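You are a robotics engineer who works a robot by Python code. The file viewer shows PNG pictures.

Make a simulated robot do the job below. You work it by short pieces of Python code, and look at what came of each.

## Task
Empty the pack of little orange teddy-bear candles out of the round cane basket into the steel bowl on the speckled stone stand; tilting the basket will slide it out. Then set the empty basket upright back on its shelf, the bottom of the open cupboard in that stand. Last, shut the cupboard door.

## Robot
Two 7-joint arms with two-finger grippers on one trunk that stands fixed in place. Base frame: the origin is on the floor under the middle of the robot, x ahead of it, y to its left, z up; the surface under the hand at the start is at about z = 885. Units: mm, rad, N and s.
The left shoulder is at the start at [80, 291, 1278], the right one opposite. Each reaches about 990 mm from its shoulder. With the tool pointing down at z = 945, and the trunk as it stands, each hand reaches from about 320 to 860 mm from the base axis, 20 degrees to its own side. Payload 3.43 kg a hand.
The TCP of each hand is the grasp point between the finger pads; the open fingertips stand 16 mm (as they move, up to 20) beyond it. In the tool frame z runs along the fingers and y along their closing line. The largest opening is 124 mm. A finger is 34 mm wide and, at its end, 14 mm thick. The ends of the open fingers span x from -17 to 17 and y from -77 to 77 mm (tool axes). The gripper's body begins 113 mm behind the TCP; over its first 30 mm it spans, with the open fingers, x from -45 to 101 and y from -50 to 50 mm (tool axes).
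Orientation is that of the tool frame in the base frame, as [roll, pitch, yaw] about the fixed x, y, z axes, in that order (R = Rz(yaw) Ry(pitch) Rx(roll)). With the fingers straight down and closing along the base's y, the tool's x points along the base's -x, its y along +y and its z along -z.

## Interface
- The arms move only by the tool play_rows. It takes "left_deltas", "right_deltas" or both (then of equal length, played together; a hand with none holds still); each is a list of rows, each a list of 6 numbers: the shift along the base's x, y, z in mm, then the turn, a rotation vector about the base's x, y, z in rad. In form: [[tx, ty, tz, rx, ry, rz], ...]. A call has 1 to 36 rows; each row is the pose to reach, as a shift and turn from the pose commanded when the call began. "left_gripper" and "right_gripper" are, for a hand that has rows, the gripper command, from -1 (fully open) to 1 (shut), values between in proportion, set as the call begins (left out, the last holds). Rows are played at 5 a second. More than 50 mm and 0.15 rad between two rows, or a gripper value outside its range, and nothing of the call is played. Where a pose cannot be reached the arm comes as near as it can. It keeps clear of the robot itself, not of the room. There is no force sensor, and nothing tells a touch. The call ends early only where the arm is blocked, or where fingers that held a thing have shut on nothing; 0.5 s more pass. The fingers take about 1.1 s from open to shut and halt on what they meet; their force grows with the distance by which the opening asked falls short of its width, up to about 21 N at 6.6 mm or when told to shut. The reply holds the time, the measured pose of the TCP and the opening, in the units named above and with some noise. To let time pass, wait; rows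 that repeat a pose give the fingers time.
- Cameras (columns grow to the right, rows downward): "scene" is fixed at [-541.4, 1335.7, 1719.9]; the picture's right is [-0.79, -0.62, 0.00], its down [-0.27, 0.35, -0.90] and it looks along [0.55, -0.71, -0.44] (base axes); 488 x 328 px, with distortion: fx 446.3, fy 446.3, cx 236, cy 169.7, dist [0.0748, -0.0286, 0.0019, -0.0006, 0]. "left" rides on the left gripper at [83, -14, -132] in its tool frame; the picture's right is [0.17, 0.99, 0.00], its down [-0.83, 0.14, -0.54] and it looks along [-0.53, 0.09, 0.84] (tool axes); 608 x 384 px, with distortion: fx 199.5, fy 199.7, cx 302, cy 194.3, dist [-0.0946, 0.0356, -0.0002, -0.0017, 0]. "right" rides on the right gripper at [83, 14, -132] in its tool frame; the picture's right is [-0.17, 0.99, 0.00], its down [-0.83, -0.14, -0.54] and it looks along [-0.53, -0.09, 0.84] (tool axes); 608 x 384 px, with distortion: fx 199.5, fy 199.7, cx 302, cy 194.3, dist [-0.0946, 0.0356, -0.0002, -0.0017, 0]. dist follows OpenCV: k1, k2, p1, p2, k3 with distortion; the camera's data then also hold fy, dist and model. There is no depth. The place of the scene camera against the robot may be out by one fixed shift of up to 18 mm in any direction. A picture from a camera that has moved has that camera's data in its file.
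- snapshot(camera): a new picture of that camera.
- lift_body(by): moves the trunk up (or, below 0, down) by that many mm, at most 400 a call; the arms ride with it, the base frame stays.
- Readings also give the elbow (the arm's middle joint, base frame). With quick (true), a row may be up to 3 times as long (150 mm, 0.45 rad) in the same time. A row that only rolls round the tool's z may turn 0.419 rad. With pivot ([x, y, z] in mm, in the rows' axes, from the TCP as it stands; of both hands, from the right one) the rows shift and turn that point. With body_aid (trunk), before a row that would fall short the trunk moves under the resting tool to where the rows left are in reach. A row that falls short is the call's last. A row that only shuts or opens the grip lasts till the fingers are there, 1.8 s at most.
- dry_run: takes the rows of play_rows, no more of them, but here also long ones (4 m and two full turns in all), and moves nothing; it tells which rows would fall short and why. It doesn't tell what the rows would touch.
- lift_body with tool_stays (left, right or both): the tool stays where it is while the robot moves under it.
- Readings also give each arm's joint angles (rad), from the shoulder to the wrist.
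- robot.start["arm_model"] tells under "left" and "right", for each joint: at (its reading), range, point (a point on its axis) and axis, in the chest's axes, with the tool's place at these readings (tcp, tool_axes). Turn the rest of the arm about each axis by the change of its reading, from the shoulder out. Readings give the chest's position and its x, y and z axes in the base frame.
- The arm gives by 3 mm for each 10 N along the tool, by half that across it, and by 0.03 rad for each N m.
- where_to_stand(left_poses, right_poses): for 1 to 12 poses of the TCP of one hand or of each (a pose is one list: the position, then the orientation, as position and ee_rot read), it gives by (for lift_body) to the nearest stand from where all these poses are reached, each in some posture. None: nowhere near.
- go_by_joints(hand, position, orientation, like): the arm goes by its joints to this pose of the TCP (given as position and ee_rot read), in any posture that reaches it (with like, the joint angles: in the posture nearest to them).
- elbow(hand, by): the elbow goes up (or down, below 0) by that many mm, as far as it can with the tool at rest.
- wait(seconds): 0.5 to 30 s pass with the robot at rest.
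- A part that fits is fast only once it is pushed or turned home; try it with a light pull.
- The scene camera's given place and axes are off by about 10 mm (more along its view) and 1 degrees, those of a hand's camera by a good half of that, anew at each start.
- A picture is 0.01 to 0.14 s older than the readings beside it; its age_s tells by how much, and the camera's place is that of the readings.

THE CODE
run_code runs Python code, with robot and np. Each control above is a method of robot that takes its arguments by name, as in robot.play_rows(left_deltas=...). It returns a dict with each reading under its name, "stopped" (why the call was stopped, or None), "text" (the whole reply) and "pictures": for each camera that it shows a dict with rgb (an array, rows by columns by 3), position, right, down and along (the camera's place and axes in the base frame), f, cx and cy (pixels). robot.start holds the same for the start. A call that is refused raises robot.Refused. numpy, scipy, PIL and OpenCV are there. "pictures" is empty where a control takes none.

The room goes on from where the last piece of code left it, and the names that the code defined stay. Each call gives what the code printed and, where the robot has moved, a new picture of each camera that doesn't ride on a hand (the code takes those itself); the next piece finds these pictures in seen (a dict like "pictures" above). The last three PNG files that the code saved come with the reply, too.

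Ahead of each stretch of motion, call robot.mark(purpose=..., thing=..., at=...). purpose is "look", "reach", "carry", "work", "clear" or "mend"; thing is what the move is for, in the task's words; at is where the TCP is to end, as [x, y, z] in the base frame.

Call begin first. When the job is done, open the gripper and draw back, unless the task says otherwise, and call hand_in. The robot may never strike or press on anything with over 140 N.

Request:
begin()

```text
The code runs in /workdir/runs/start0.
clock: 0.0
left_position: [567.1, 170.5, 1255.8]
left_ee_rot: [-3.141, 0.0, -3.141]
left_width: 124.1
left_joint angles: [2.918, 0.246, -2.058, 1.47, -1.459, 0.829, 2.632]
left_elbow: [345.8, 360.2, 1554.9]
right_position: [490.5, -330.4, 1187.7]
right_ee_rot: [-3.14, 0.0, -3.141]
right_width: 124.1
right_joint angles: [-0.026, 2.48, 0.805, 1.986, -1.248, 0.691, 2.697]
right_elbow: [263.3, -510.0, 1541.6]
trunk travel left (down, up): [-434.0, 157.0]
chest position: [63.6, -0.4, 1288.7]
chest axes: [[0.8771, 0.0, -0.4804], [0.0, 1.0, 0.0], [0.4804, 0.0, 0.8771]]
at 0 s; pictures: scene
```

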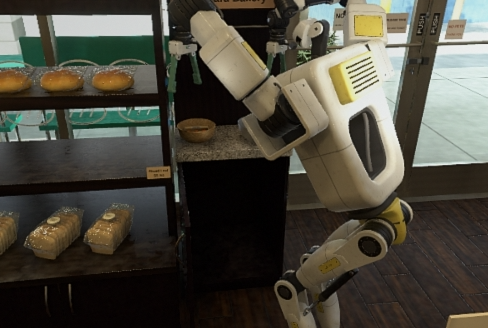

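```python
from PIL import Image
import cv2
print(robot.start.keys())
print(robot.start['text'])
print(robot.start['arm_model'])
def save(p,name,s=2):
    im=Image.fromarray(p['rgb']); im=im.resize((im.width*s,im.height*s),Image.LANCZOS); im.save(name)
P={}
for c in ['scene','left','right']:
    r=robot.snapshot(camera=c)
    p=r['pictures'][c]; P[c]=p
    print({k:v for k,v in p.items() if k!='rgb'})
    save(p,c+'.png',3 if c=='scene' else 2)
```

```text
dict_keys(['stopped', 'text', 'clock', 'left_position', 'left_ee_rot', 'left_width', 'left_joint angles', 'left_elbow', 'right_position', 'right_ee_rot', 'right_width', 'right_joint angles', 'right_elbow', 'trunk travel left (down, up)', 'chest position', 'chest axes', 'pictures', 'arm_model'])
clock: 0.0
left_position: [567.1, 170.5, 1255.8]
left_ee_rot: [-3.141, 0.0, -3.141]
left_width: 124.1
left_joint angles: [2.918, 0.246, -2.058, 1.47, -1.459, 0.829, 2.632]
left_elbow: [345.8, 360.2, 1554.9]
right_position: [490.5, -330.4, 1187.7]
right_ee_rot: [-3.14, 0.0, -3.141]
right_width: 124.1
right_joint angles: [-0.026, 2.48, 0.805, 1.986, -1.248, 0.691, 2.697]
right_elbow: [263.3, -510.0, 1541.6]
trunk travel left (down, up): [-434.0, 157.0]
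chest position: [63.6, -0.4, 1288.7]
chest axes: [[0.8771, 0.0, -0.4804], [0.0, 1.0, 0.0], [0.4804, 0.0, 0.8771]]
{'left': {'at': [2.91837, 0.24696, -2.05844, 1.46974, -1.45997, 0.82955, 2.63161], 'range': [[-1.15192, 2.96706], [-0.40143, 2.56563], [-2.56563, 2.56563], [0.03491, 2.51327], [-1.46608, 1.46608], [-2.00713, 2.00713], [-3.00197, 3.00197]], 'point': [[20.0, 216.0, 0.0], [20.0, 291.0, 0.0], [44.8, 319.2, 109.2], [118.8, 357.5, 367.3], [268.0, 140.6, 452.6], [339.4, 169.5, 429.9], [365.8, 169.5, 381.7]], 'axis': [[0.0, -1.0, 0.0], [-0.9752, 0.0, 0.2213], [-0.2146, -0.2444, -0.9456], [0.8362, 0.4543, -0.3072], [-0.1626, -0.3296, -0.93], [-0.4281, 0.8728, -0.2345], [-0.4804, 0.0001, 0.8771]], 'slides': [False, False, False, False, False, False, False], 'tcp': [457.1, 169.5, 215.0], 'tool_axes': [[-0.8771, 0.0001, -0.4804], [0.0001, 1.0, 0.0], [0.4804, -0.0001, -0.8771]]}, 'right': {'at': [-0.02653, 2.47959, 0.80442, 1.98653, -1.24791, 0.69028, 2.69584], 'range': [[-1.15192, 2.96706], [-0.40143, 2.56563], [-2.56563, 2.56563], [0.03491, 2.51327], [-1.46608, 1.46608], [-2.00713, 2.00713], [-3.00197, 3.00197]], 'point': [[20.0, -216.1, 0.0], [20.0, -291.0, 0.0], [22.4, -361.9, 91.0], [50.7, -509.2, 317.0], [235.4, -308.7, 364.9], [305.6, -330.8, 332.8], [332.1, -330.8, 284.5]], 'axis': [[0.0, -1.0, 0.0], [-0.9996, 0.0, 0.0265], [0.0209, -0.6147, 0.7885], [-0.7089, 0.547, 0.4452], [0.3039, -0.3328, 0.8927], [0.3786, 0.902, 0.2074], [0.4806, -0.0001, -0.8769]], 'slides': [False, False, False, False, False, False, False], 'tcp': [423.4, -330.8, 117.9], 'tool_axes': [[-0.8769, 0.0006, -0.4806], [0.0005, 1.0, 0.0002], [0.4806, -0.0001, -0.8769]]}}
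{'position': array([-541.4, 1335.7, 1719.9]), 'right': array([-0.7882, -0.6154,  0.    ]), 'down': array([-0.2711,  0.3472, -0.8977]), 'along': array([ 0.5525, -0.7076, -0.4406]), 'f': 446.3, 'cx': 236.0, 'cy': 169.7, 'fy': 446.3, 'dist': array([ 0.0748, -0.0286,  0.0019, -0.0006,  0.    ]), 'model': 'radial', 'age_s': 0.101}
{'position': array([ 482.5,  154.3, 1387.9]), 'right': array([-1.658e-01,  9.862e-01, -9.000e-04]), 'down': array([0.8304, 0.1401, 0.5394]), 'along': array([ 0.5321,  0.0887, -0.8421]), 'f': 199.5, 'cx': 302.0, 'cy': 194.3, 'fy': 199.7, 'dist': array([-0.0946,  0.0356, -0.0002, -0.0017,  0.    ]), 'model': 'radial', 'age_s': 0.024}
{'position': array([ 408.8, -316.7, 1319.4]), 'right': array([ 0.1646,  0.9864, -0.0014]), 'down': array([ 0.8298, -0.1377,  0.5408]), 'along': array([ 0.5333, -0.0901, -0.8412]), 'f': 199.5, 'cx': 302.0, 'cy': 194.3, 'fy': 199.7, 'dist': array([-0.0946,  0.0356, -0.0002, -0.0017,  0.    ]), 'model': 'radial', 'age_s': 0.016}
at 0 s; pictures: scene.png, left.png, right.png
```

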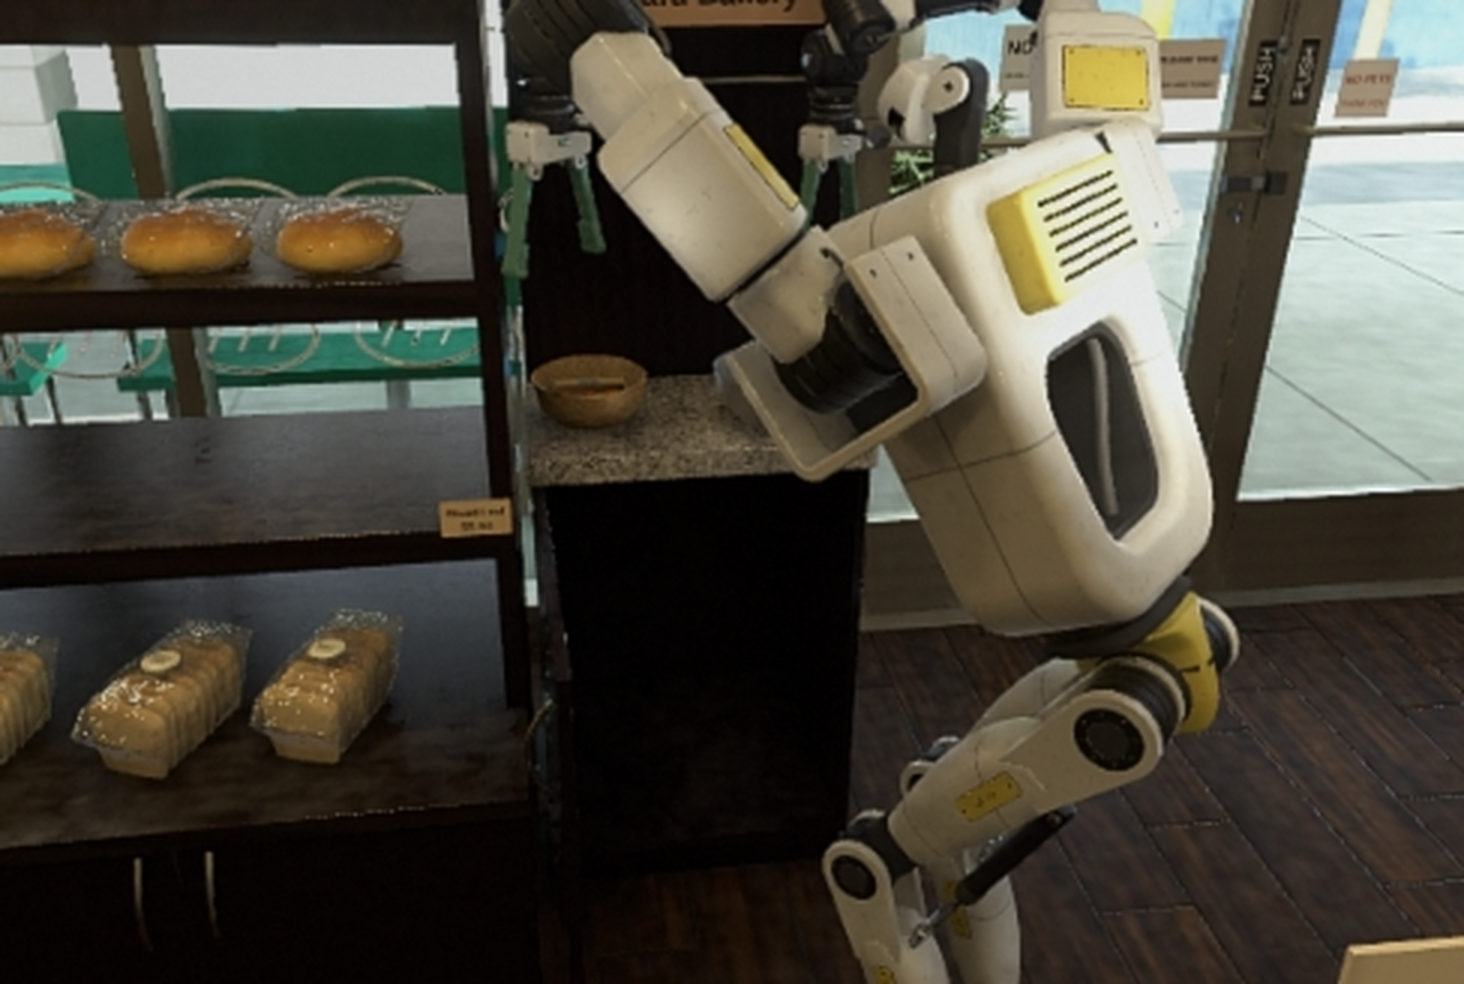

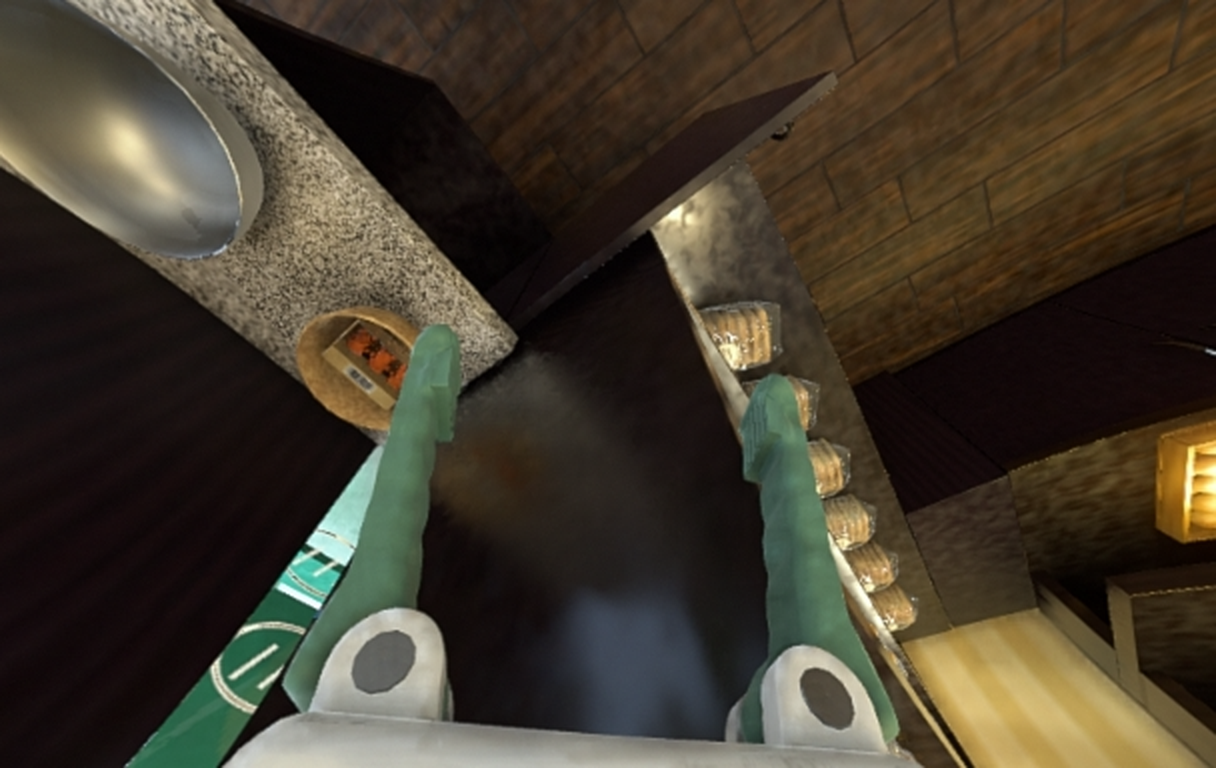

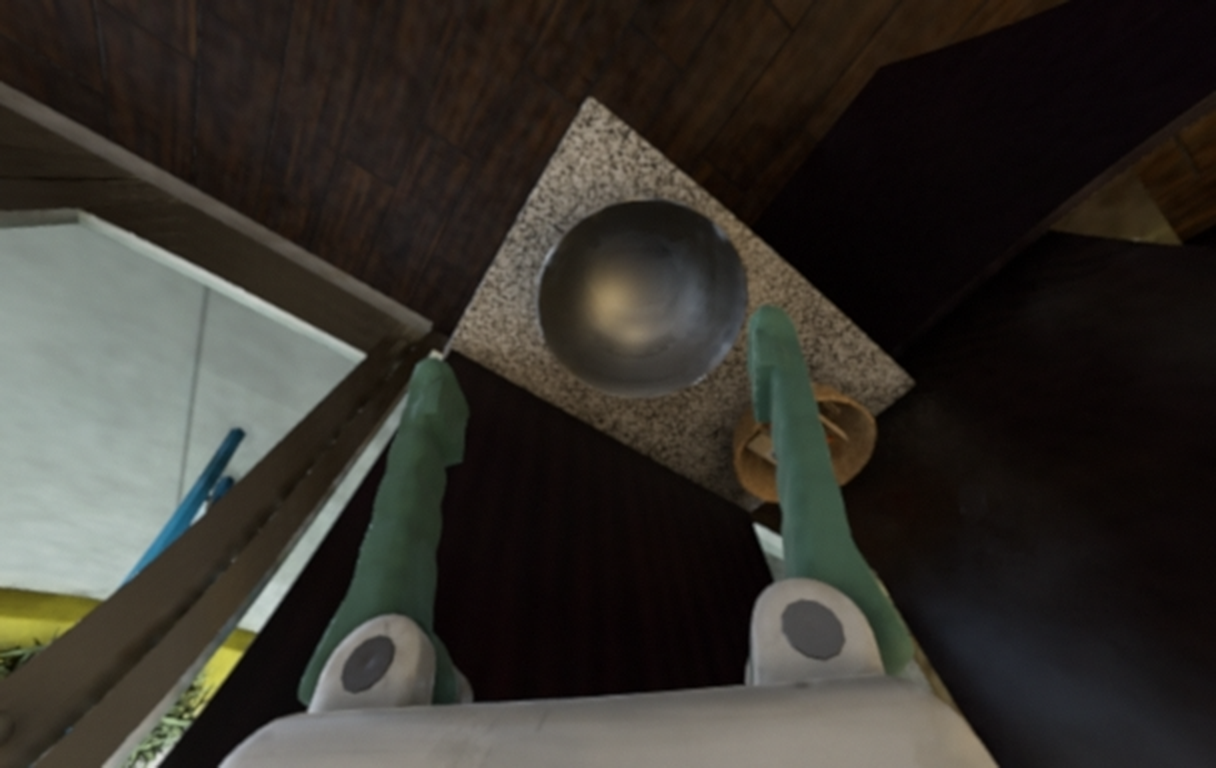

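```python
from scipy.spatial.transform import Rotation as Rot
def K(p): return np.array([[p['f'],0,p['cx']],[0,p['fy'],p['cy']],[0,0,1.]])
def Rc(p):
    M=np.array([p['right'],p['down'],p['along']]).T
    U,S,Vt=np.linalg.svd(M); return U@Vt
def ray(p,u,v):
    x=cv2.undistortPointsIter(np.array([[[u,v]]],float),K(p),np.array(p['dist']),None,None,(3,100,1e-9))[0,0]
    d=Rc(p)@np.array([x[0],x[1],1.]); return np.array(p['position'],float),d/np.linalg.norm(d)
def onz(p,u,v,z):
    o,d=ray(p,u,v); return o+d*(z-o[2])/d[2]
def proj(p,X):
    X=np.atleast_2d(np.array(X,float)); Y=(X-p['position'])@Rc(p)
    uv=cv2.projectPoints(Y,np.zeros(3),np.zeros(3),K(p),np.array(p['dist']))[0][:,0]
    uv[Y[:,2]<=0]=np.nan
    return uv
def tri(obs):
    A=np.zeros((3,3));b=np.zeros(3);rs=[]
    for p,u,v in obs:
        o,d=ray(p,u,v);M=np.eye(3)-np.outer(d,d);A+=M;b+=M@o;rs.append((o,M))
    X=np.linalg.solve(A,b)
    return X,[np.linalg.norm(M@(X-o)) for o,M in rs]
def crop(p,box,s,name,gamma=1.0,gain=1.0,step=10):
    from PIL import ImageDraw
    a=p['rgb'].astype(float)/255
    a=np.clip((a*gain)**gamma,0,1)
    im=Image.fromarray((a*255).astype(np.uint8)).crop(box)
    im=im.resize((im.width*s,im.height*s),Image.BICUBIC)
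    d=ImageDraw.Draw(im)
    for u in range((box[0]//step+1)*step,box[2],step):
        x=(u+.5-box[0])*s; d.line([x,0,x,6],fill=(255,255,0)); d.text((x-8,8),str(u),fill=(255,255,0))
    for v in range((box[1]//step+1)*step,box[3],step):
        y=(v+.5-box[1])*s; d.line([0,y,6,y],fill=(255,255,0)); d.text((8,y-5),str(v),fill=(255,255,0))
    im.save(name); return im
np.set_printoptions(precision=1,suppress=True)
L,R_,S=P['left'],P['right'],P['scene']
def h(u,v): return (u/2-.25,v/2-.25)
def t(u,v): return ((u+.5)/3-.5,(v+.5)/3-.5)
print('front left corner',tri([(L,*h(517,339)),(R_,*h(914,381))]))
for n,uv in dict(fr=(590,97),fl=(914,381),br=(448,348),bl=(752,512)).items(): print(n,onz(R_,*h(*uv),885))
for n,uv in dict(fl=(517,339),bl=(380,443),f2=(213,0),b2=(0,166)).items(): print(n,onz(L,*h(*uv),885))
# average several frames for less noise
def avg(c,n=8):
    ps=[robot.snapshot(camera=c)['pictures'][c] for i in range(n)]
    p=dict(ps[-1]); p['rgb']=np.mean([q['rgb'].astype(float) for q in ps],axis=0)
    for k in ['position','right','down','along']: p[k]=np.mean([q[k] for q in ps],axis=0)
    return p
L0=avg('left');R0=avg('right');S0=avg('scene')
crop(S0,(140,90,330,328),5,'scene.png',0.5)
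crop(L0,(0,0,608,384),2,'left.png',0.5,step=20)
crop(R0,(0,0,608,384),2,'right.png',0.5,step=20)
```

```text
front left corner (array([754.2,  68.8, 861.3]), [np.float64(2.9091513926908674), np.float64(2.9091513926911277)])
fr [ 371.9 -324.1  885. ]
fl [739.7  49.4 885. ]
br [ 593.5 -543.2  885. ]
bl [ 963.1 -161.5  885. ]
fl [738.9  73.5 885. ]
bl [ 969.9 -148.5  885. ]
f2 [ 431.4 -228.8  885. ]
b2 [ 623.  -497.4  885. ]
at 0 s; pictures: scene.png, left.png, right.png
```

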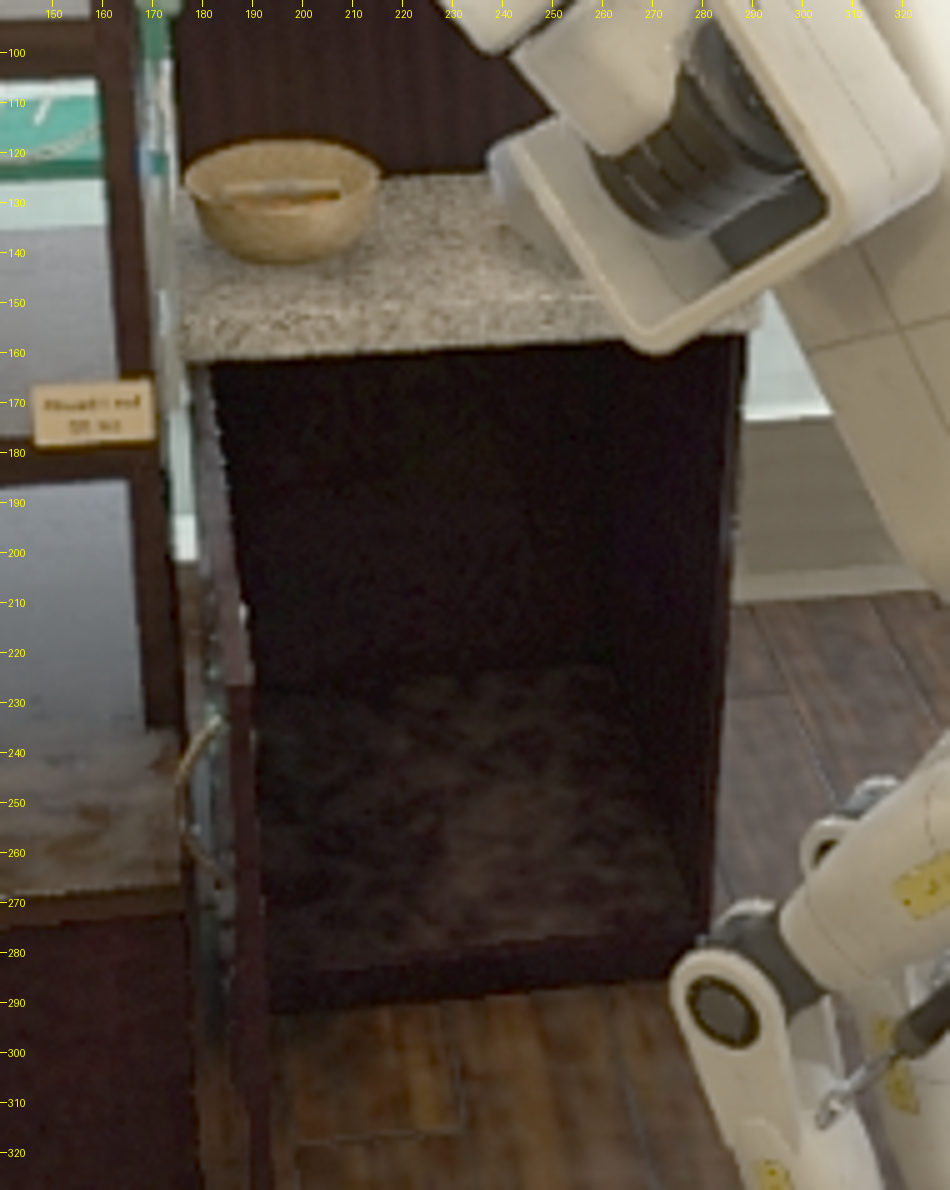

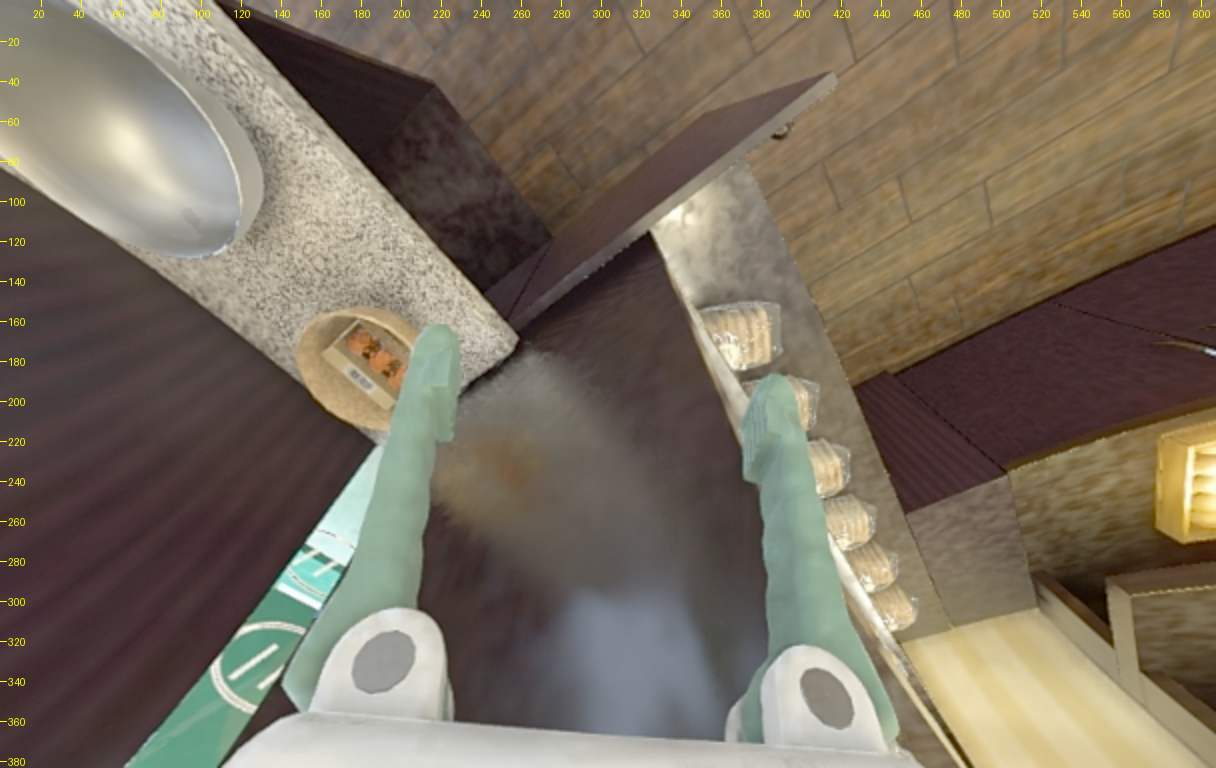

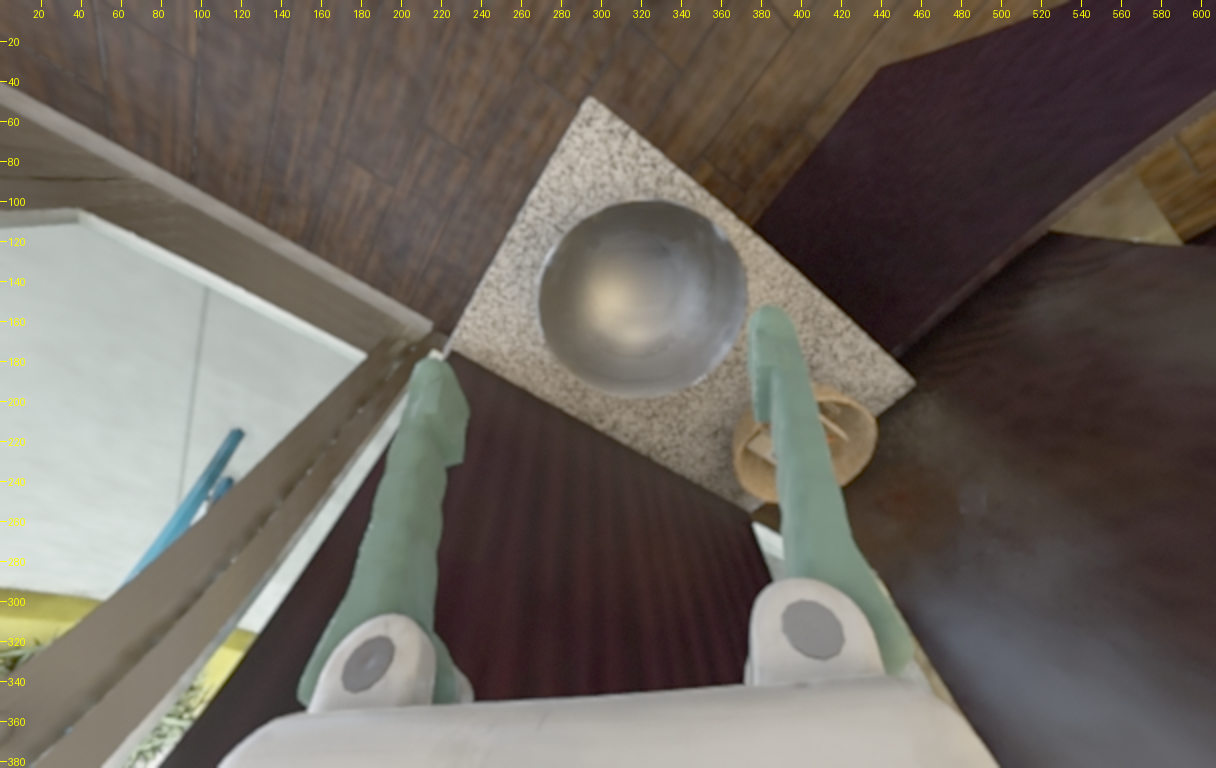

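```python
crop(L0,(135,135,275,235),9,'a.png',0.7)
crop(R0,(255,85,465,265),6,'b.png',0.6)
crop(S0,(165,100,305,175),9,'c.png',0.6)
```

```text
at 0 s; pictures: a.png, b.png, c.png
```

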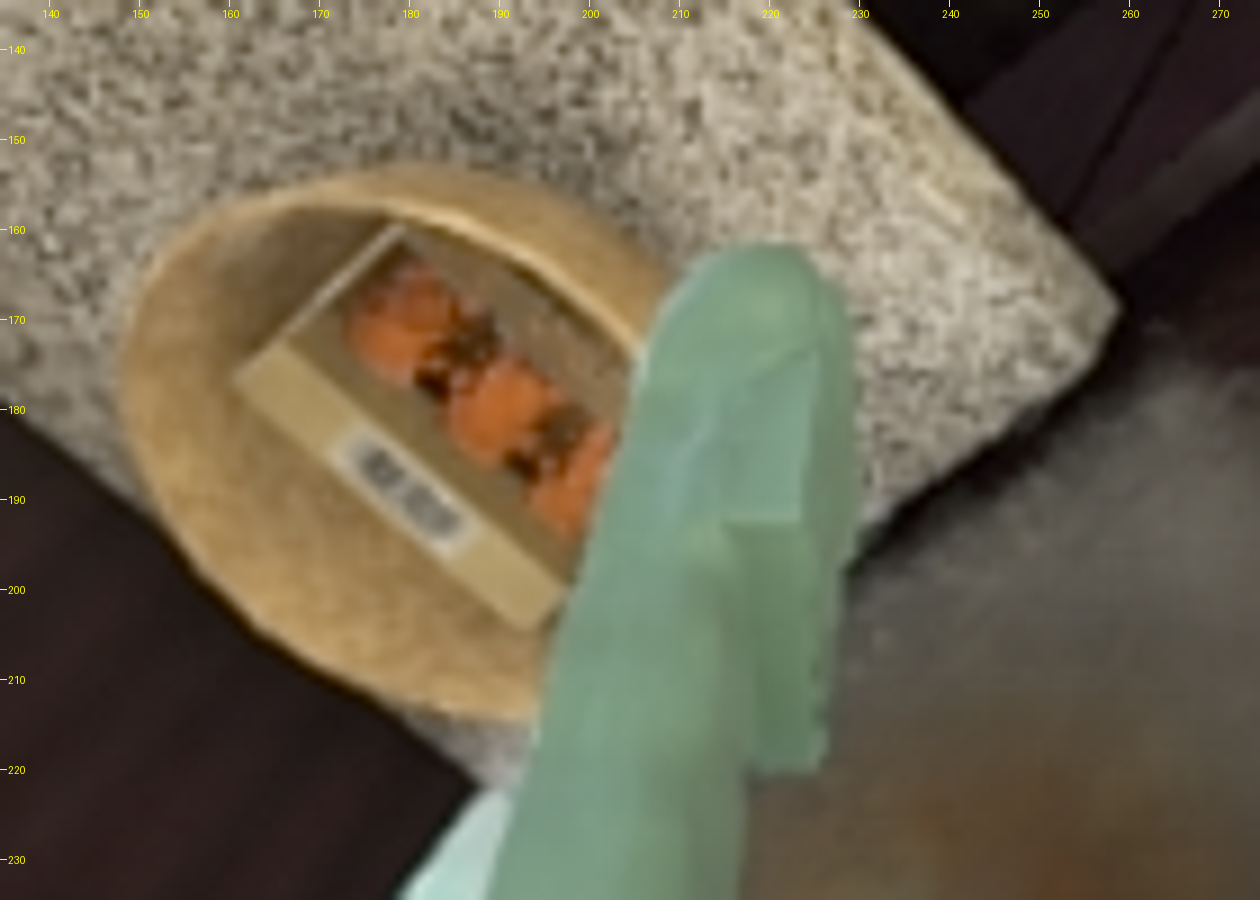

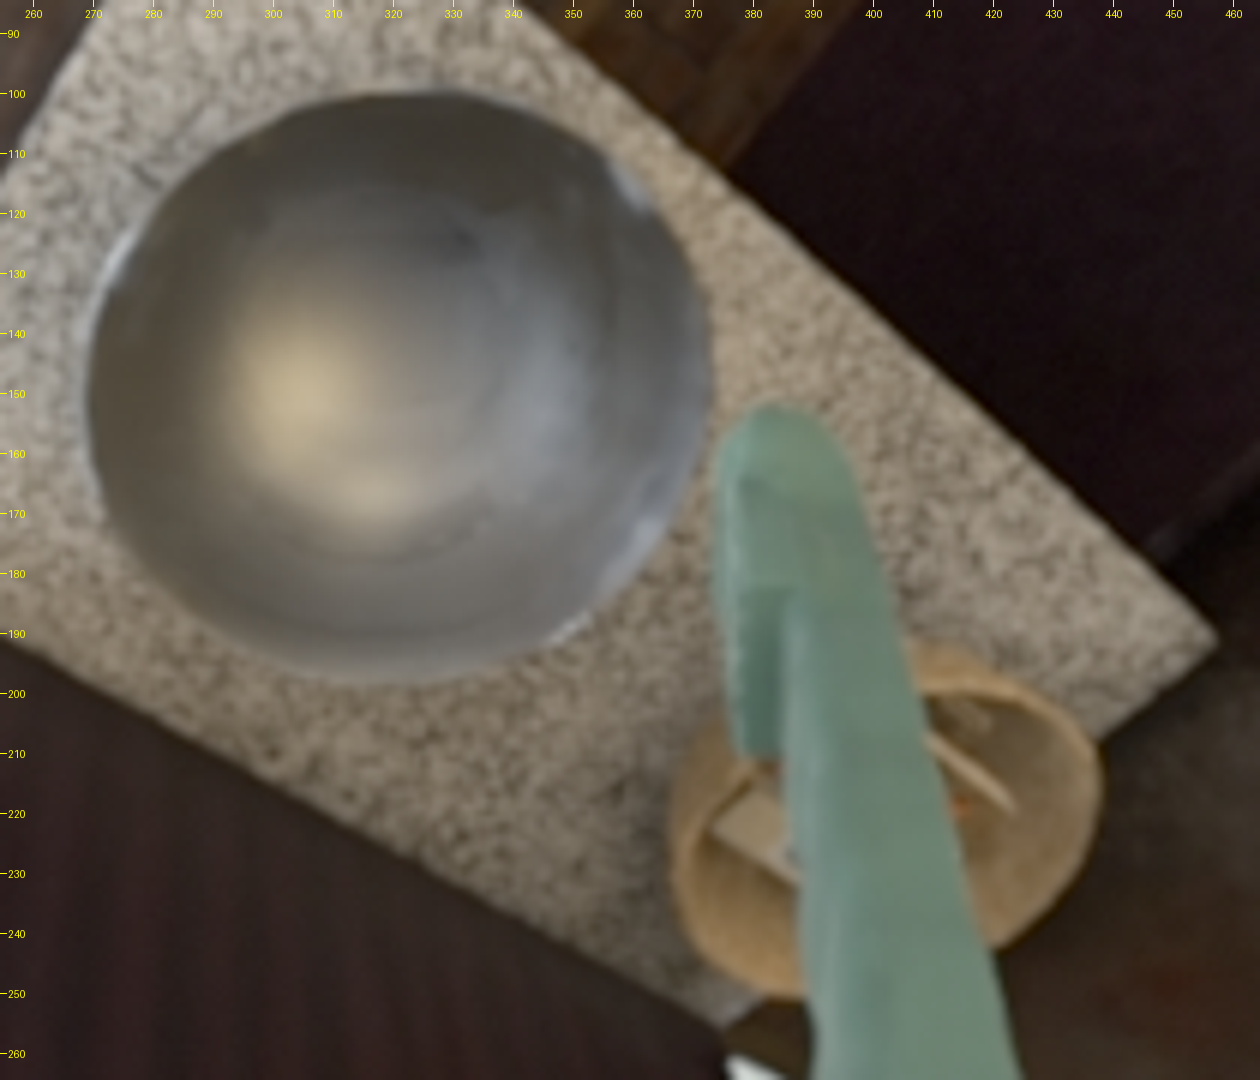

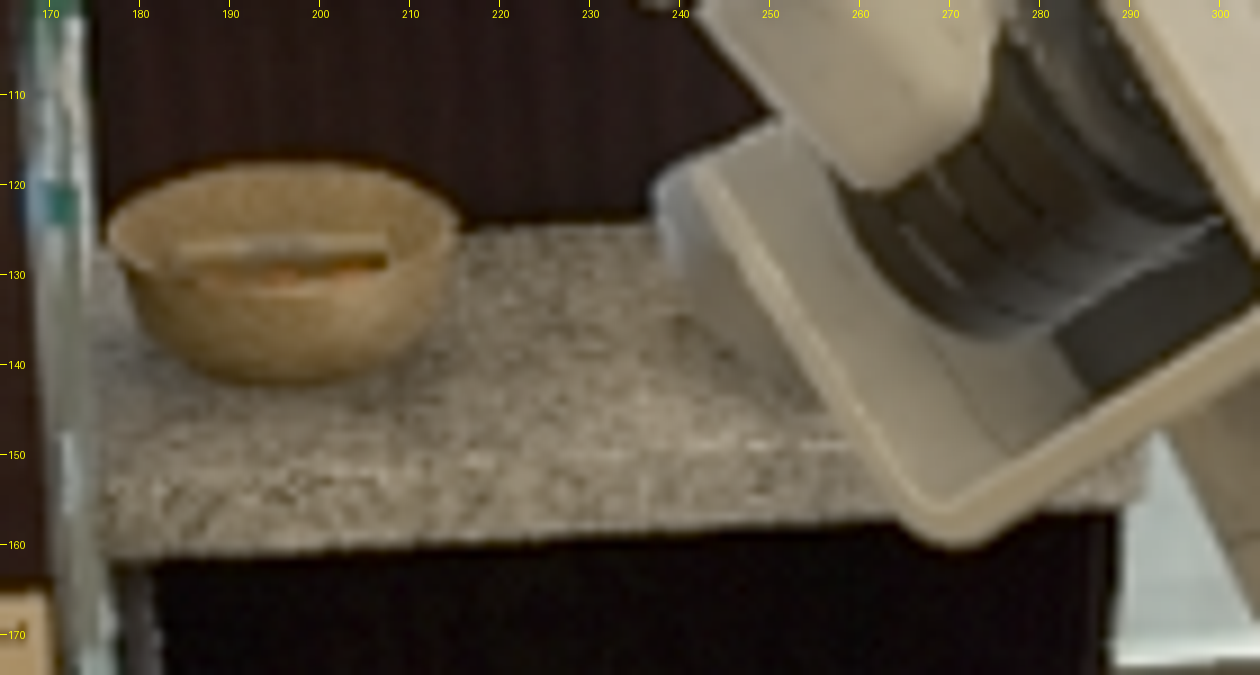

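```python
crop(L0,(200,20,430,190),6,'a.png',0.5)
crop(L0,(0,0,160,140),8,'b.png',0.8)
crop(S0,(160,145,300,328),6,'c.png',0.45)
```

```text
at 0 s; pictures: a.png, b.png, c.png
```

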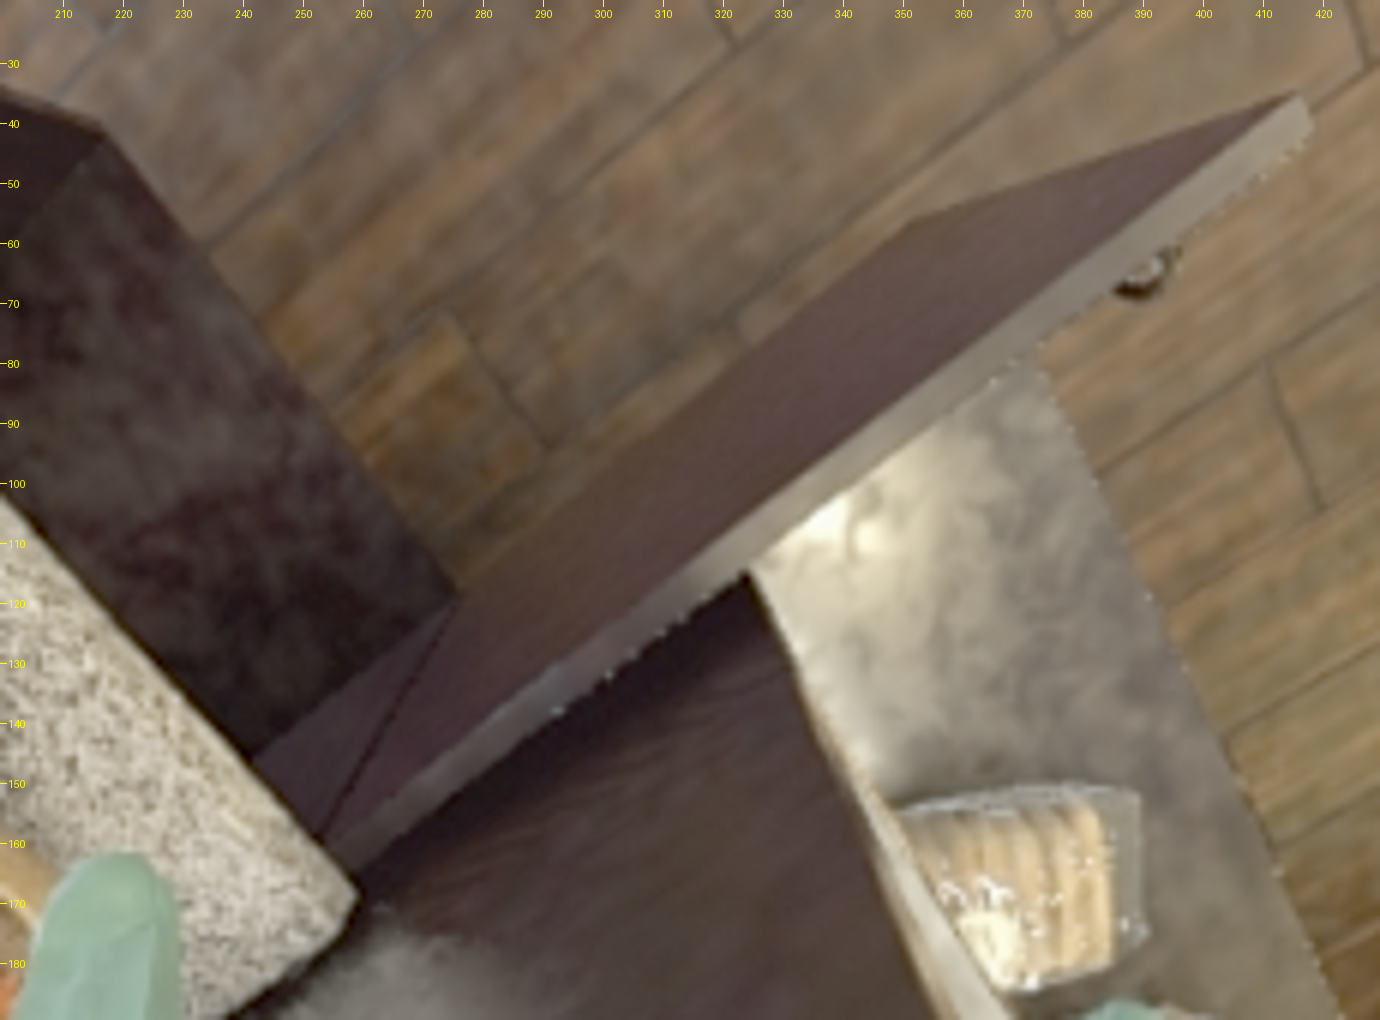

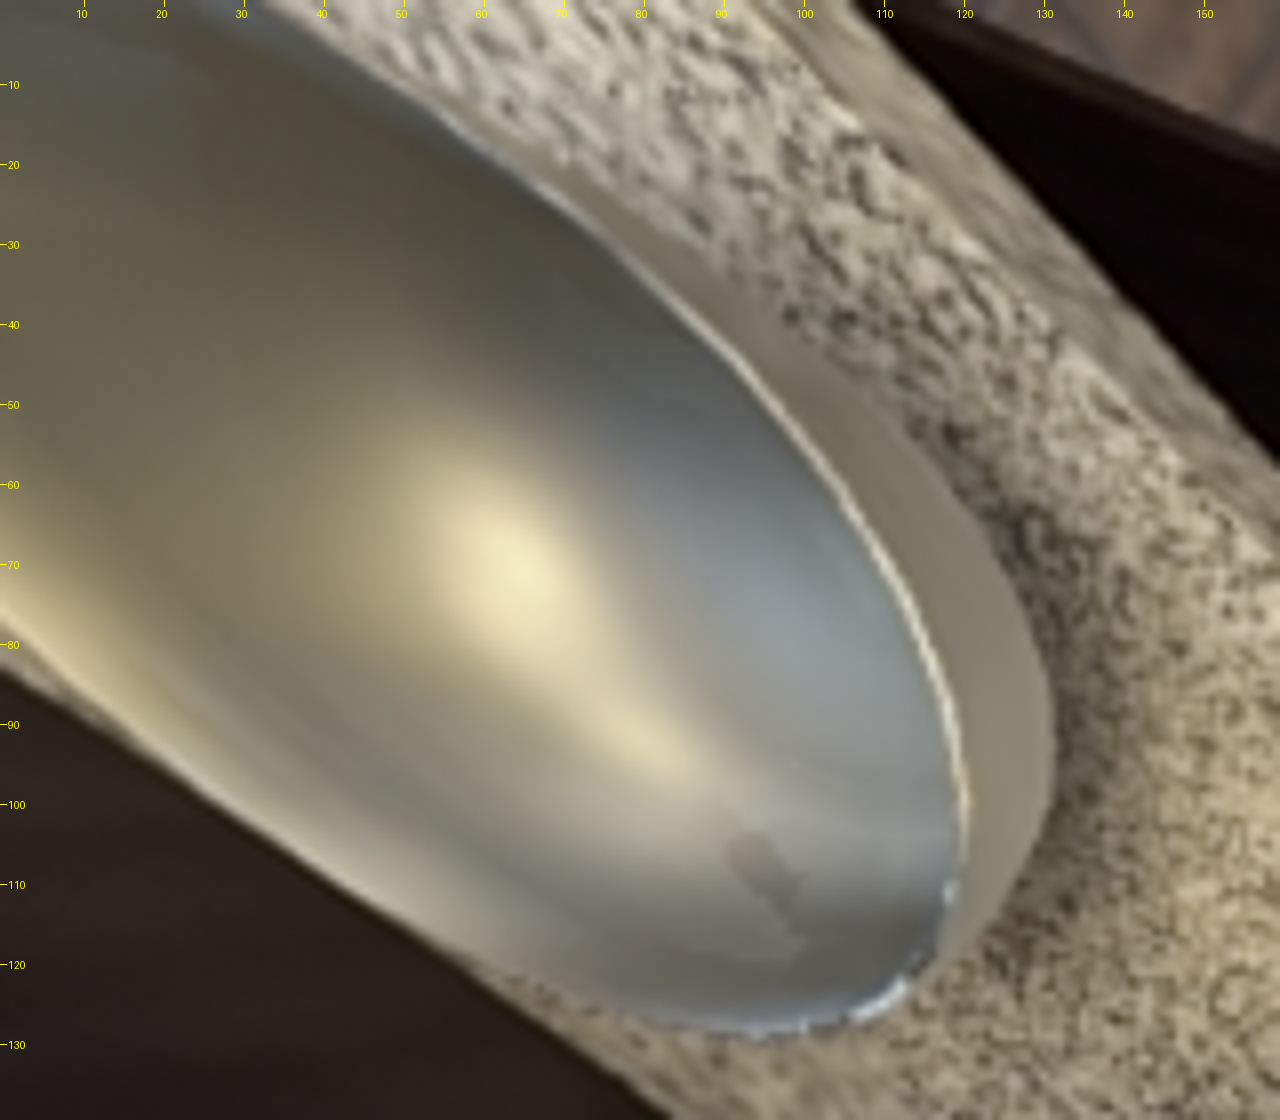

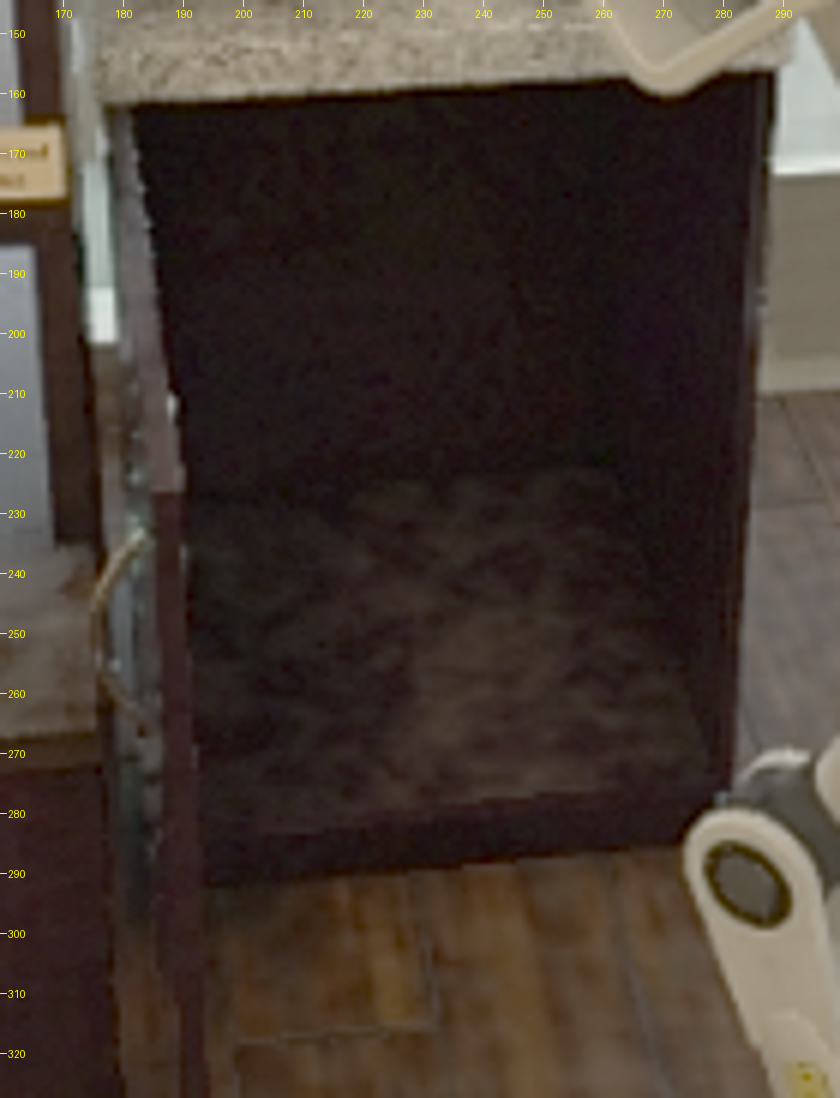

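```python
from scipy.optimize import least_squares
def cp(box,s): return lambda x,y:(box[0]+x/s-.5,box[1]+y/s-.5)
OBS=[]  # (pic, cam, kind, name, pixels, sigma)
def add(p,cam,name,pts,f=None,sig=0.7):
    uv=[f(*q) if f else q for q in pts]
    dirs=np.array([Rc(p).T@ray(p,*q)[1] for q in uv])
    OBS.append((np.array(p['position'],float),Rc(p),p['f'],cam,name,dirs,sig))
f=cp((135,135),9)
add(L0,'L','basket',[(120,370),(128,305),(165,245),(230,205),(300,193),(400,203),(500,238),(590,293),(640,335),(130,460),(170,540),(250,620),(350,680),(450,712),(520,720)],f)
add(L0,'L','fl_bot',[(1120,308)],f); add(L0,'L','left_top',[(1095,360),(1000,425),(880,520)],f)
add(L0,'L','front_bot',[(860,0),(960,107),(1060,225)],f); add(L0,'L','back_top',[(0,410),(130,503),(420,730),(490,790)],f)
f=cp((255,85),6)
add(R0,'R','basket',[(930,675),(1000,677),(1060,705),(1100,755),(1100,810),(1075,870),(1010,940),(790,997),(730,980),(685,925),(678,860),(700,805)],f)
add(R0,'R','bowl',[(420,89),(300,110),(200,165),(120,245),(83,370),(100,520),(170,615),(270,672),(400,686),(550,648),(660,540),(712,400),(700,290),(650,195),(550,120)],f)
add(R0,'R','fl_top',[(1219,637)],f); add(R0,'R','front_top',[(520,0),(725,175),(900,335),(1150,562)],f)
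add(R0,'R','back_top',[(0,640),(300,795),(600,960),(715,1025)],f); add(R0,'R','left_top',[(1110,733),(735,1020)],f)
add(R0,'R','fr_top',[h(590,95)]); add(R0,'R','right_top',[(95,0),(0,175)],f); add(R0,'R','right_top',[h(450,342)])
f=cp((165,100),9)
add(S0,'S','basket',[(107,230),(140,192),(210,167),(290,160),(380,170),(440,197),(461,225),(435,262),(370,286),(290,294),(200,289),(135,265)],f)
add(S0,'S','front_bot',[(110,562),(500,543),(880,520),(1110,510)],f); add(S0,'S','front_top',[(300,468),(490,459),(790,444)],f)
add(S0,'S','back_top',[(480,228),(640,222)],f); add(S0,'S','bowl',[(651,195),(670,167)],f)
add(S0,'S','fr_bot',[(1142,505)],f,1.); add(S0,'S','fl_bot',[(100,563)],f,1.)
f=cp((0,0),8)
add(L0,'L','bowl',[(265,0),(440,112),(600,235),(740,355),(850,495),(925,630),(968,790),(950,920),(890,1008),(760,1038),(620,1020),(450,950),(250,828),(0,625)],f)
add(L0,'L','front_bot',[(848,0),(1060,220),(1280,460)],f); add(L0,'L','front_top',[(745,0),(870,135),(1090,355),(1280,550)],f,1.)
add(L0,'L','back_top',[(0,668),(670,1118)],f)
add(L0,'L','cab_r_out',[(970,0),(1280,145)],f); add(L0,'L','cab_r_in',[(910,10),(1280,178)],f,1.)
f=cp((200,20),6)
add(L0,'L','shelf_front',[(108,140),(280,372),(455,595)],f)
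add(L0,'L','shelf_r',[(100,143),(10,232)],f,1.); add(L0,'L','shelf_l',[(440,610),(255,762)],f,1.)
add(L0,'L','door_ti',[(1298,93)],f); add(L0,'L','door_to',[(1316,127)],f); add(L0,'L','door_bi',[(908,226)],f)
add(L0,'L','door_top_in',[(1000,325),(700,552),(400,783)],f); add(L0,'L','door_top_out',[(1045,345),(750,572),(560,712),(370,868)],f)
add(L0,'L','door_bot_in',[(700,393),(470,588)],f,1.); add(L0,'L','door_h_in',[(450,610),(325,830)],f)
add(L0,'L','fa',[(447,309)],f); add(L0,'L','fb',[(549,447)],f)
add(R0,'R','door_bi',[h(880,67)]); add(R0,'R','door_bot_in',[h(755,222)]);add(R0,'R','door_top_out',[h(1050,230),h(1214,108)]); add(R0,'R','door_e_in',[h(1070,0)])
f=cp((160,145),6)
add(S0,'S','fa',[(436,1027)],f); add(S0,'S','fb',[(236,1045)],f)
add(S0,'S','door_ti',[(183,491)],f); add(S0,'S','door_to',[(153,492)],f)
add(S0,'S','shelf_front',[(260,836),(450,812),(650,790)],f,1.5); add(S0,'S','cab_floor',[(210,886),(450,865),(680,845)],f)
add(S0,'S','cab_r_out',[(776,80),(757,380),(736,750)],f); add(S0,'S','shelf_back',[(330,485),(590,468)],f,1.5); add(S0,'S','shelf_r',[(620,490),(705,730)],f,2)
G0=dict(ox=745,oy=60,th=-0.78,zt=885,W=525,D=310,T=40,nf=20,al=30,ar=500,aro=515,zs=70,nb=300,nh=10,ah=-25,ang=1.57,dw=490,dzt=835,dzb=60,dt=18,
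        bx=790,by=-110,bz=940,br=85,wx=560,wy=-320,wz=960,wr=105,fax=400,fay=0,fbx=500,fby=100,npl=20)
for c in 'SLR':
    for k in range(6): G0[c+str(k)]=0.
def frame(g):
    n=np.array([np.cos(g['th']),np.sin(g['th']),0]);a=np.array([-n[1],n[0],0]);o=np.array([g['ox'],g['oy'],0]);return o,n,a
ez=np.array([0,0,1.])
def feats(g):
    o,n,a=frame(g); Wd=lambda N,A,Z:o+N*n+A*a+Z*ez
    dd=-a*np.cos(g['ang'])-n*np.sin(g['ang']); do=-n*np.cos(g['ang'])+a*np.sin(g['ang']); H=Wd(g['nh'],g['ah'],0)
    zt=g['zt']
    F=dict(basket=('c',np.array([g['bx'],g['by'],g['bz']]),g['br']),bowl=('c',np.array([g['wx'],g['wy'],g['wz']]),g['wr']),
      fl_top=('p',Wd(0,0,zt)),fl_bot=('p',Wd(0,0,zt-g['T'])),fr_top=('p',Wd(0,-g['W'],zt)),fr_bot=('p',Wd(0,-g['W'],zt-g['T'])),
      left_top=('l',Wd(0,0,zt),n),right_top=('l',Wd(0,-g['W'],zt),n),front_top=('l',Wd(0,0,zt),a),front_bot=('l',Wd(0,0,zt-g['T']),a),back_top=('l',Wd(g['D'],0,zt),a),
      cab_r_out=('l',Wd(g['nf'],-g['aro'],0),ez),cab_r_in=('l',Wd(g['nf'],-g['ar'],0),ez),shelf_front=('l',Wd(g['nf'],0,g['zs']),a),shelf_back=('l',Wd(g['nb'],0,g['zs']),a),
      shelf_r=('l',Wd(0,-g['ar'],g['zs']),n),shelf_l=('l',Wd(0,-g['al'],g['zs']),n),cab_floor=('l',Wd(g['npl'],0,0),a),
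      door_ti=('p',H+dd*g['dw']+ez*g['dzt']),door_to=('p',H+dd*g['dw']+do*g['dt']+ez*g['dzt']),door_bi=('p',H+dd*g['dw']+ez*g['dzb']),
      door_top_in=('l',H+ez*g['dzt'],dd),door_top_out=('l',H+do*g['dt']+ez*g['dzt'],dd),door_bot_in=('l',H+ez*g['dzb'],dd),door_h_in=('l',H,ez),door_e_in=('l',H+dd*g['dw'],ez),
      fa=('p',np.array([g['fax'],g['fay'],0])),fb=('p',np.array([g['fbx'],g['fby'],0])))
    F.update(EXTRA(g,Wd,n,a))
    return F
EXTRA=lambda g,Wd,n,a:{}
def camfix(g,c,pos,R):
    e=np.array([g[c+str(k)] for k in range(6)])
    return pos+R@e[:3], R@Rot.from_rotvec(e[3:]).as_matrix()
def fixp(p,c,g=None):
    g=g or G; q=dict(p); o,R=camfix(g,c,np.array(p['position'],float),Rc(p)); q['position']=o;q['right'],q['down'],q['along']=R.T; return q
tt=np.linspace(0,2*np.pi,181)
def resid(g,detail=False):
    F=feats(g); out=[]
    for pos,R,f,c,name,dirs,sig in OBS:
        o,R2=camfix(g,c,pos,R); D=dirs@R2.T; ft=F[name]
        if ft[0]=='p':
            v=ft[1]-o; v=v/np.linalg.norm(v); r=((v-D[0])*f)
        elif ft[0]=='l':
            m=np.cross(ft[1]-o,ft[2]); m/=np.linalg.norm(m); r=D@m*f
        else:
            C,rr=ft[1],ft[2]; X=o+D*((C[2]-o[2])/D[:,2])[:,None]; e=X-C; e/=np.linalg.norm(e,axis=1)[:,None]
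            m=np.cross(C+rr*e-o,np.cross(ez,e)); m/=np.linalg.norm(m,axis=1)[:,None]; r=(D*m).sum(1)*f
        if detail: print(c,name,np.round(r,1))
        out+=list(r/sig)
    for c,(sp,sr) in dict(S=(12,.014),L=(3.5,.007),R=(3.5,.007)).items():
        out+=[g[c+str(k)]/sp for k in range(3)]+[g[c+str(k)]/sr for k in range(3,6)]
    out+=[(g['zt']-885)/10]
    return np.array(out)
def fit(g0):
    ks=list(g0); s=least_squares(lambda x:resid(dict(zip(ks,x))),[g0[k] for k in ks],x_scale='jac',loss='soft_l1')
    sd=np.sqrt(np.diag(np.linalg.pinv(s.jac.T@s.jac)))
    print('cost',s.cost,len(s.fun)); print(', '.join(f'{k}={v:.3f}±{e:.3f}' if abs(e)<.1 else f'{k}={v:.1f}±{e:.1f}' for k,v,e in zip(ks,s.x,sd)))
    return dict(zip(ks,s.x))
G=fit(G0); _=resid(G,True)
```

```text
cost 25.80990646542118 214
ox=751.8±4.1, oy=62.8±3.7, th=-0.781±0.006, zt=880.4±4.2, W=540.4±4.1, D=314.5±2.9, T=45.5±2.1, nf=31.5±4.4, al=20.2±6.1, ar=522.3±5.7, aro=534.8±4.3, zs=101.4±10.1, nb=550.5±18.1, nh=19.3±10.1, ah=-24.4±2.9, ang=1.538±0.006, dw=531.2±10.5, dzt=833.3±4.3, dzb=112.1±14.1, dt=18.2±1.6, bx=785.7±4.2, by=-119.5±3.6, bz=950.4±4.0, br=90.3±0.9, wx=557.3±3.4, wy=-303.5±3.5, wz=964.8±3.7, wr=99.4±0.9, fax=495.8±6.6, fay=-26.0±6.8, fbx=613.9±6.6, fby=94.1±6.8, npl=73.9±7.7, S0=6.7±9.8, S1=-1.1±10.0, S2=-4.4±8.8, S3=-0.018±0.004, S4=0.015±0.005, S5=-0.001±0.004, L0=-0.4±3.0, L1=-0.8±2.9, L2=-2.0±3.2, L3=0.010±0.004, L4=-0.007±0.004, L5=-0.001±0.004, R0=1.1±3.3, R1=1.1±3.0, R2=2.3±3.4, R3=-0.001±0.004, R4=0.004±0.005, R5=0.007±0.005
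L basket [-0.5 -0.2 -0.  -0.1 -0.4 -0.8 -0.8 -0.5 -0.2  0.   0.3 -0.  -0.3 -0.5
 -0.4]
L fl_bot [-0.9  0.3 -0.5]
L left_top [ 0.   0.3 -0.4]
L front_bot [-0.4 -0.7 -0.2]
L back_top [ 0.6 -0.1 -0.4 -0.1]
R basket [ 0.3  0.5  0.2  0.5 -0.  -0.1  0.2 -0.   0.4 -0.3  0.1  0.4]
R bowl [-0.1 -0.5 -0.5  0.5 -0.5  0.6  0.5  0.1 -0.7  0.3 -0.4  0.   0.1  0.4
  0. ]
R fl_top [-0.1  0.5  0.3]
R front_top [-0.2 -0.4 -0.  -0.4]
R back_top [ 0.8 -0.5 -0.1  0.3]
R left_top [-0.4  0.2]
R fr_top [-1.  -0.3  0.1]
R right_top [1.2 0.7]
R right_top [-0.4]
S basket [ 0.1  0.2  0.5  0.5  0.4  0.1  0.6  0.6  0.5  0.3  0.3 -0. ]
S front_bot [ 0.1 -0.2  0.1 -0.2]
S front_top [0.2 0.1 0. ]
S back_top [-0.  -0.1]
S bowl [0.3 0.2]
S fr_bot [-1.  -0.5  0. ]
S fl_bot [ 0.3  0.3 -0. ]
L bowl [ 0.3 -0.  -0.2  0.4  0.2  0.1 -0.1 -0.3  0.1 -0.5 -0.2 -0.1  0.  -0. ]
L front_bot [0.6 0.1 0.1]
L front_top [ 0.2  0.5 -0.1 -0.6]
L back_top [-0.2 -0.2]
L cab_r_out [0.6 0.2]
L cab_r_in [ 0.1 -0.5]
L shelf_front [-0.2  0.7  0.3]
L shelf_r [-0.3  0.3]
L shelf_l [ 0.3 -0.3]
L door_ti [-0.1 -0.   0. ]
L door_to [1.1 0.5 0. ]
L door_bi [-0.2 -0.2 -0. ]
L door_top_in [ 0.3 -0.3 -1. ]
L door_top_out [ 0.   0.5 -0.2  0.7]
L door_bot_in [0.  0.5]
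L door_h_in [ 0.3 -0.1]
L fa [-0.4 -0.1  0. ]
L fb [ 0.3 -0.1  0. ]
R door_bi [-0.3 -0.1 -0.1]
R door_bot_in [-0.2]
R door_top_out [ 0.3 -0.1]
R door_e_in [0.3]
S fa [0.3 0.1 0.1]
S fb [-0.3  0.1 -0.2]
S door_ti [-0.  -0.2  0.2]
S door_to [ 0.   0.1 -0.1]
S shelf_front [-1.3 -0.3  0.4]
S cab_floor [ 0.2 -0.  -0.2]
S cab_r_out [-0.5 -0.3  0.3]
S shelf_back [ 0.2 -0.2]
S shelf_r [0.3 0.8]
at 0 s; pictures: none, as the robot has not moved
```

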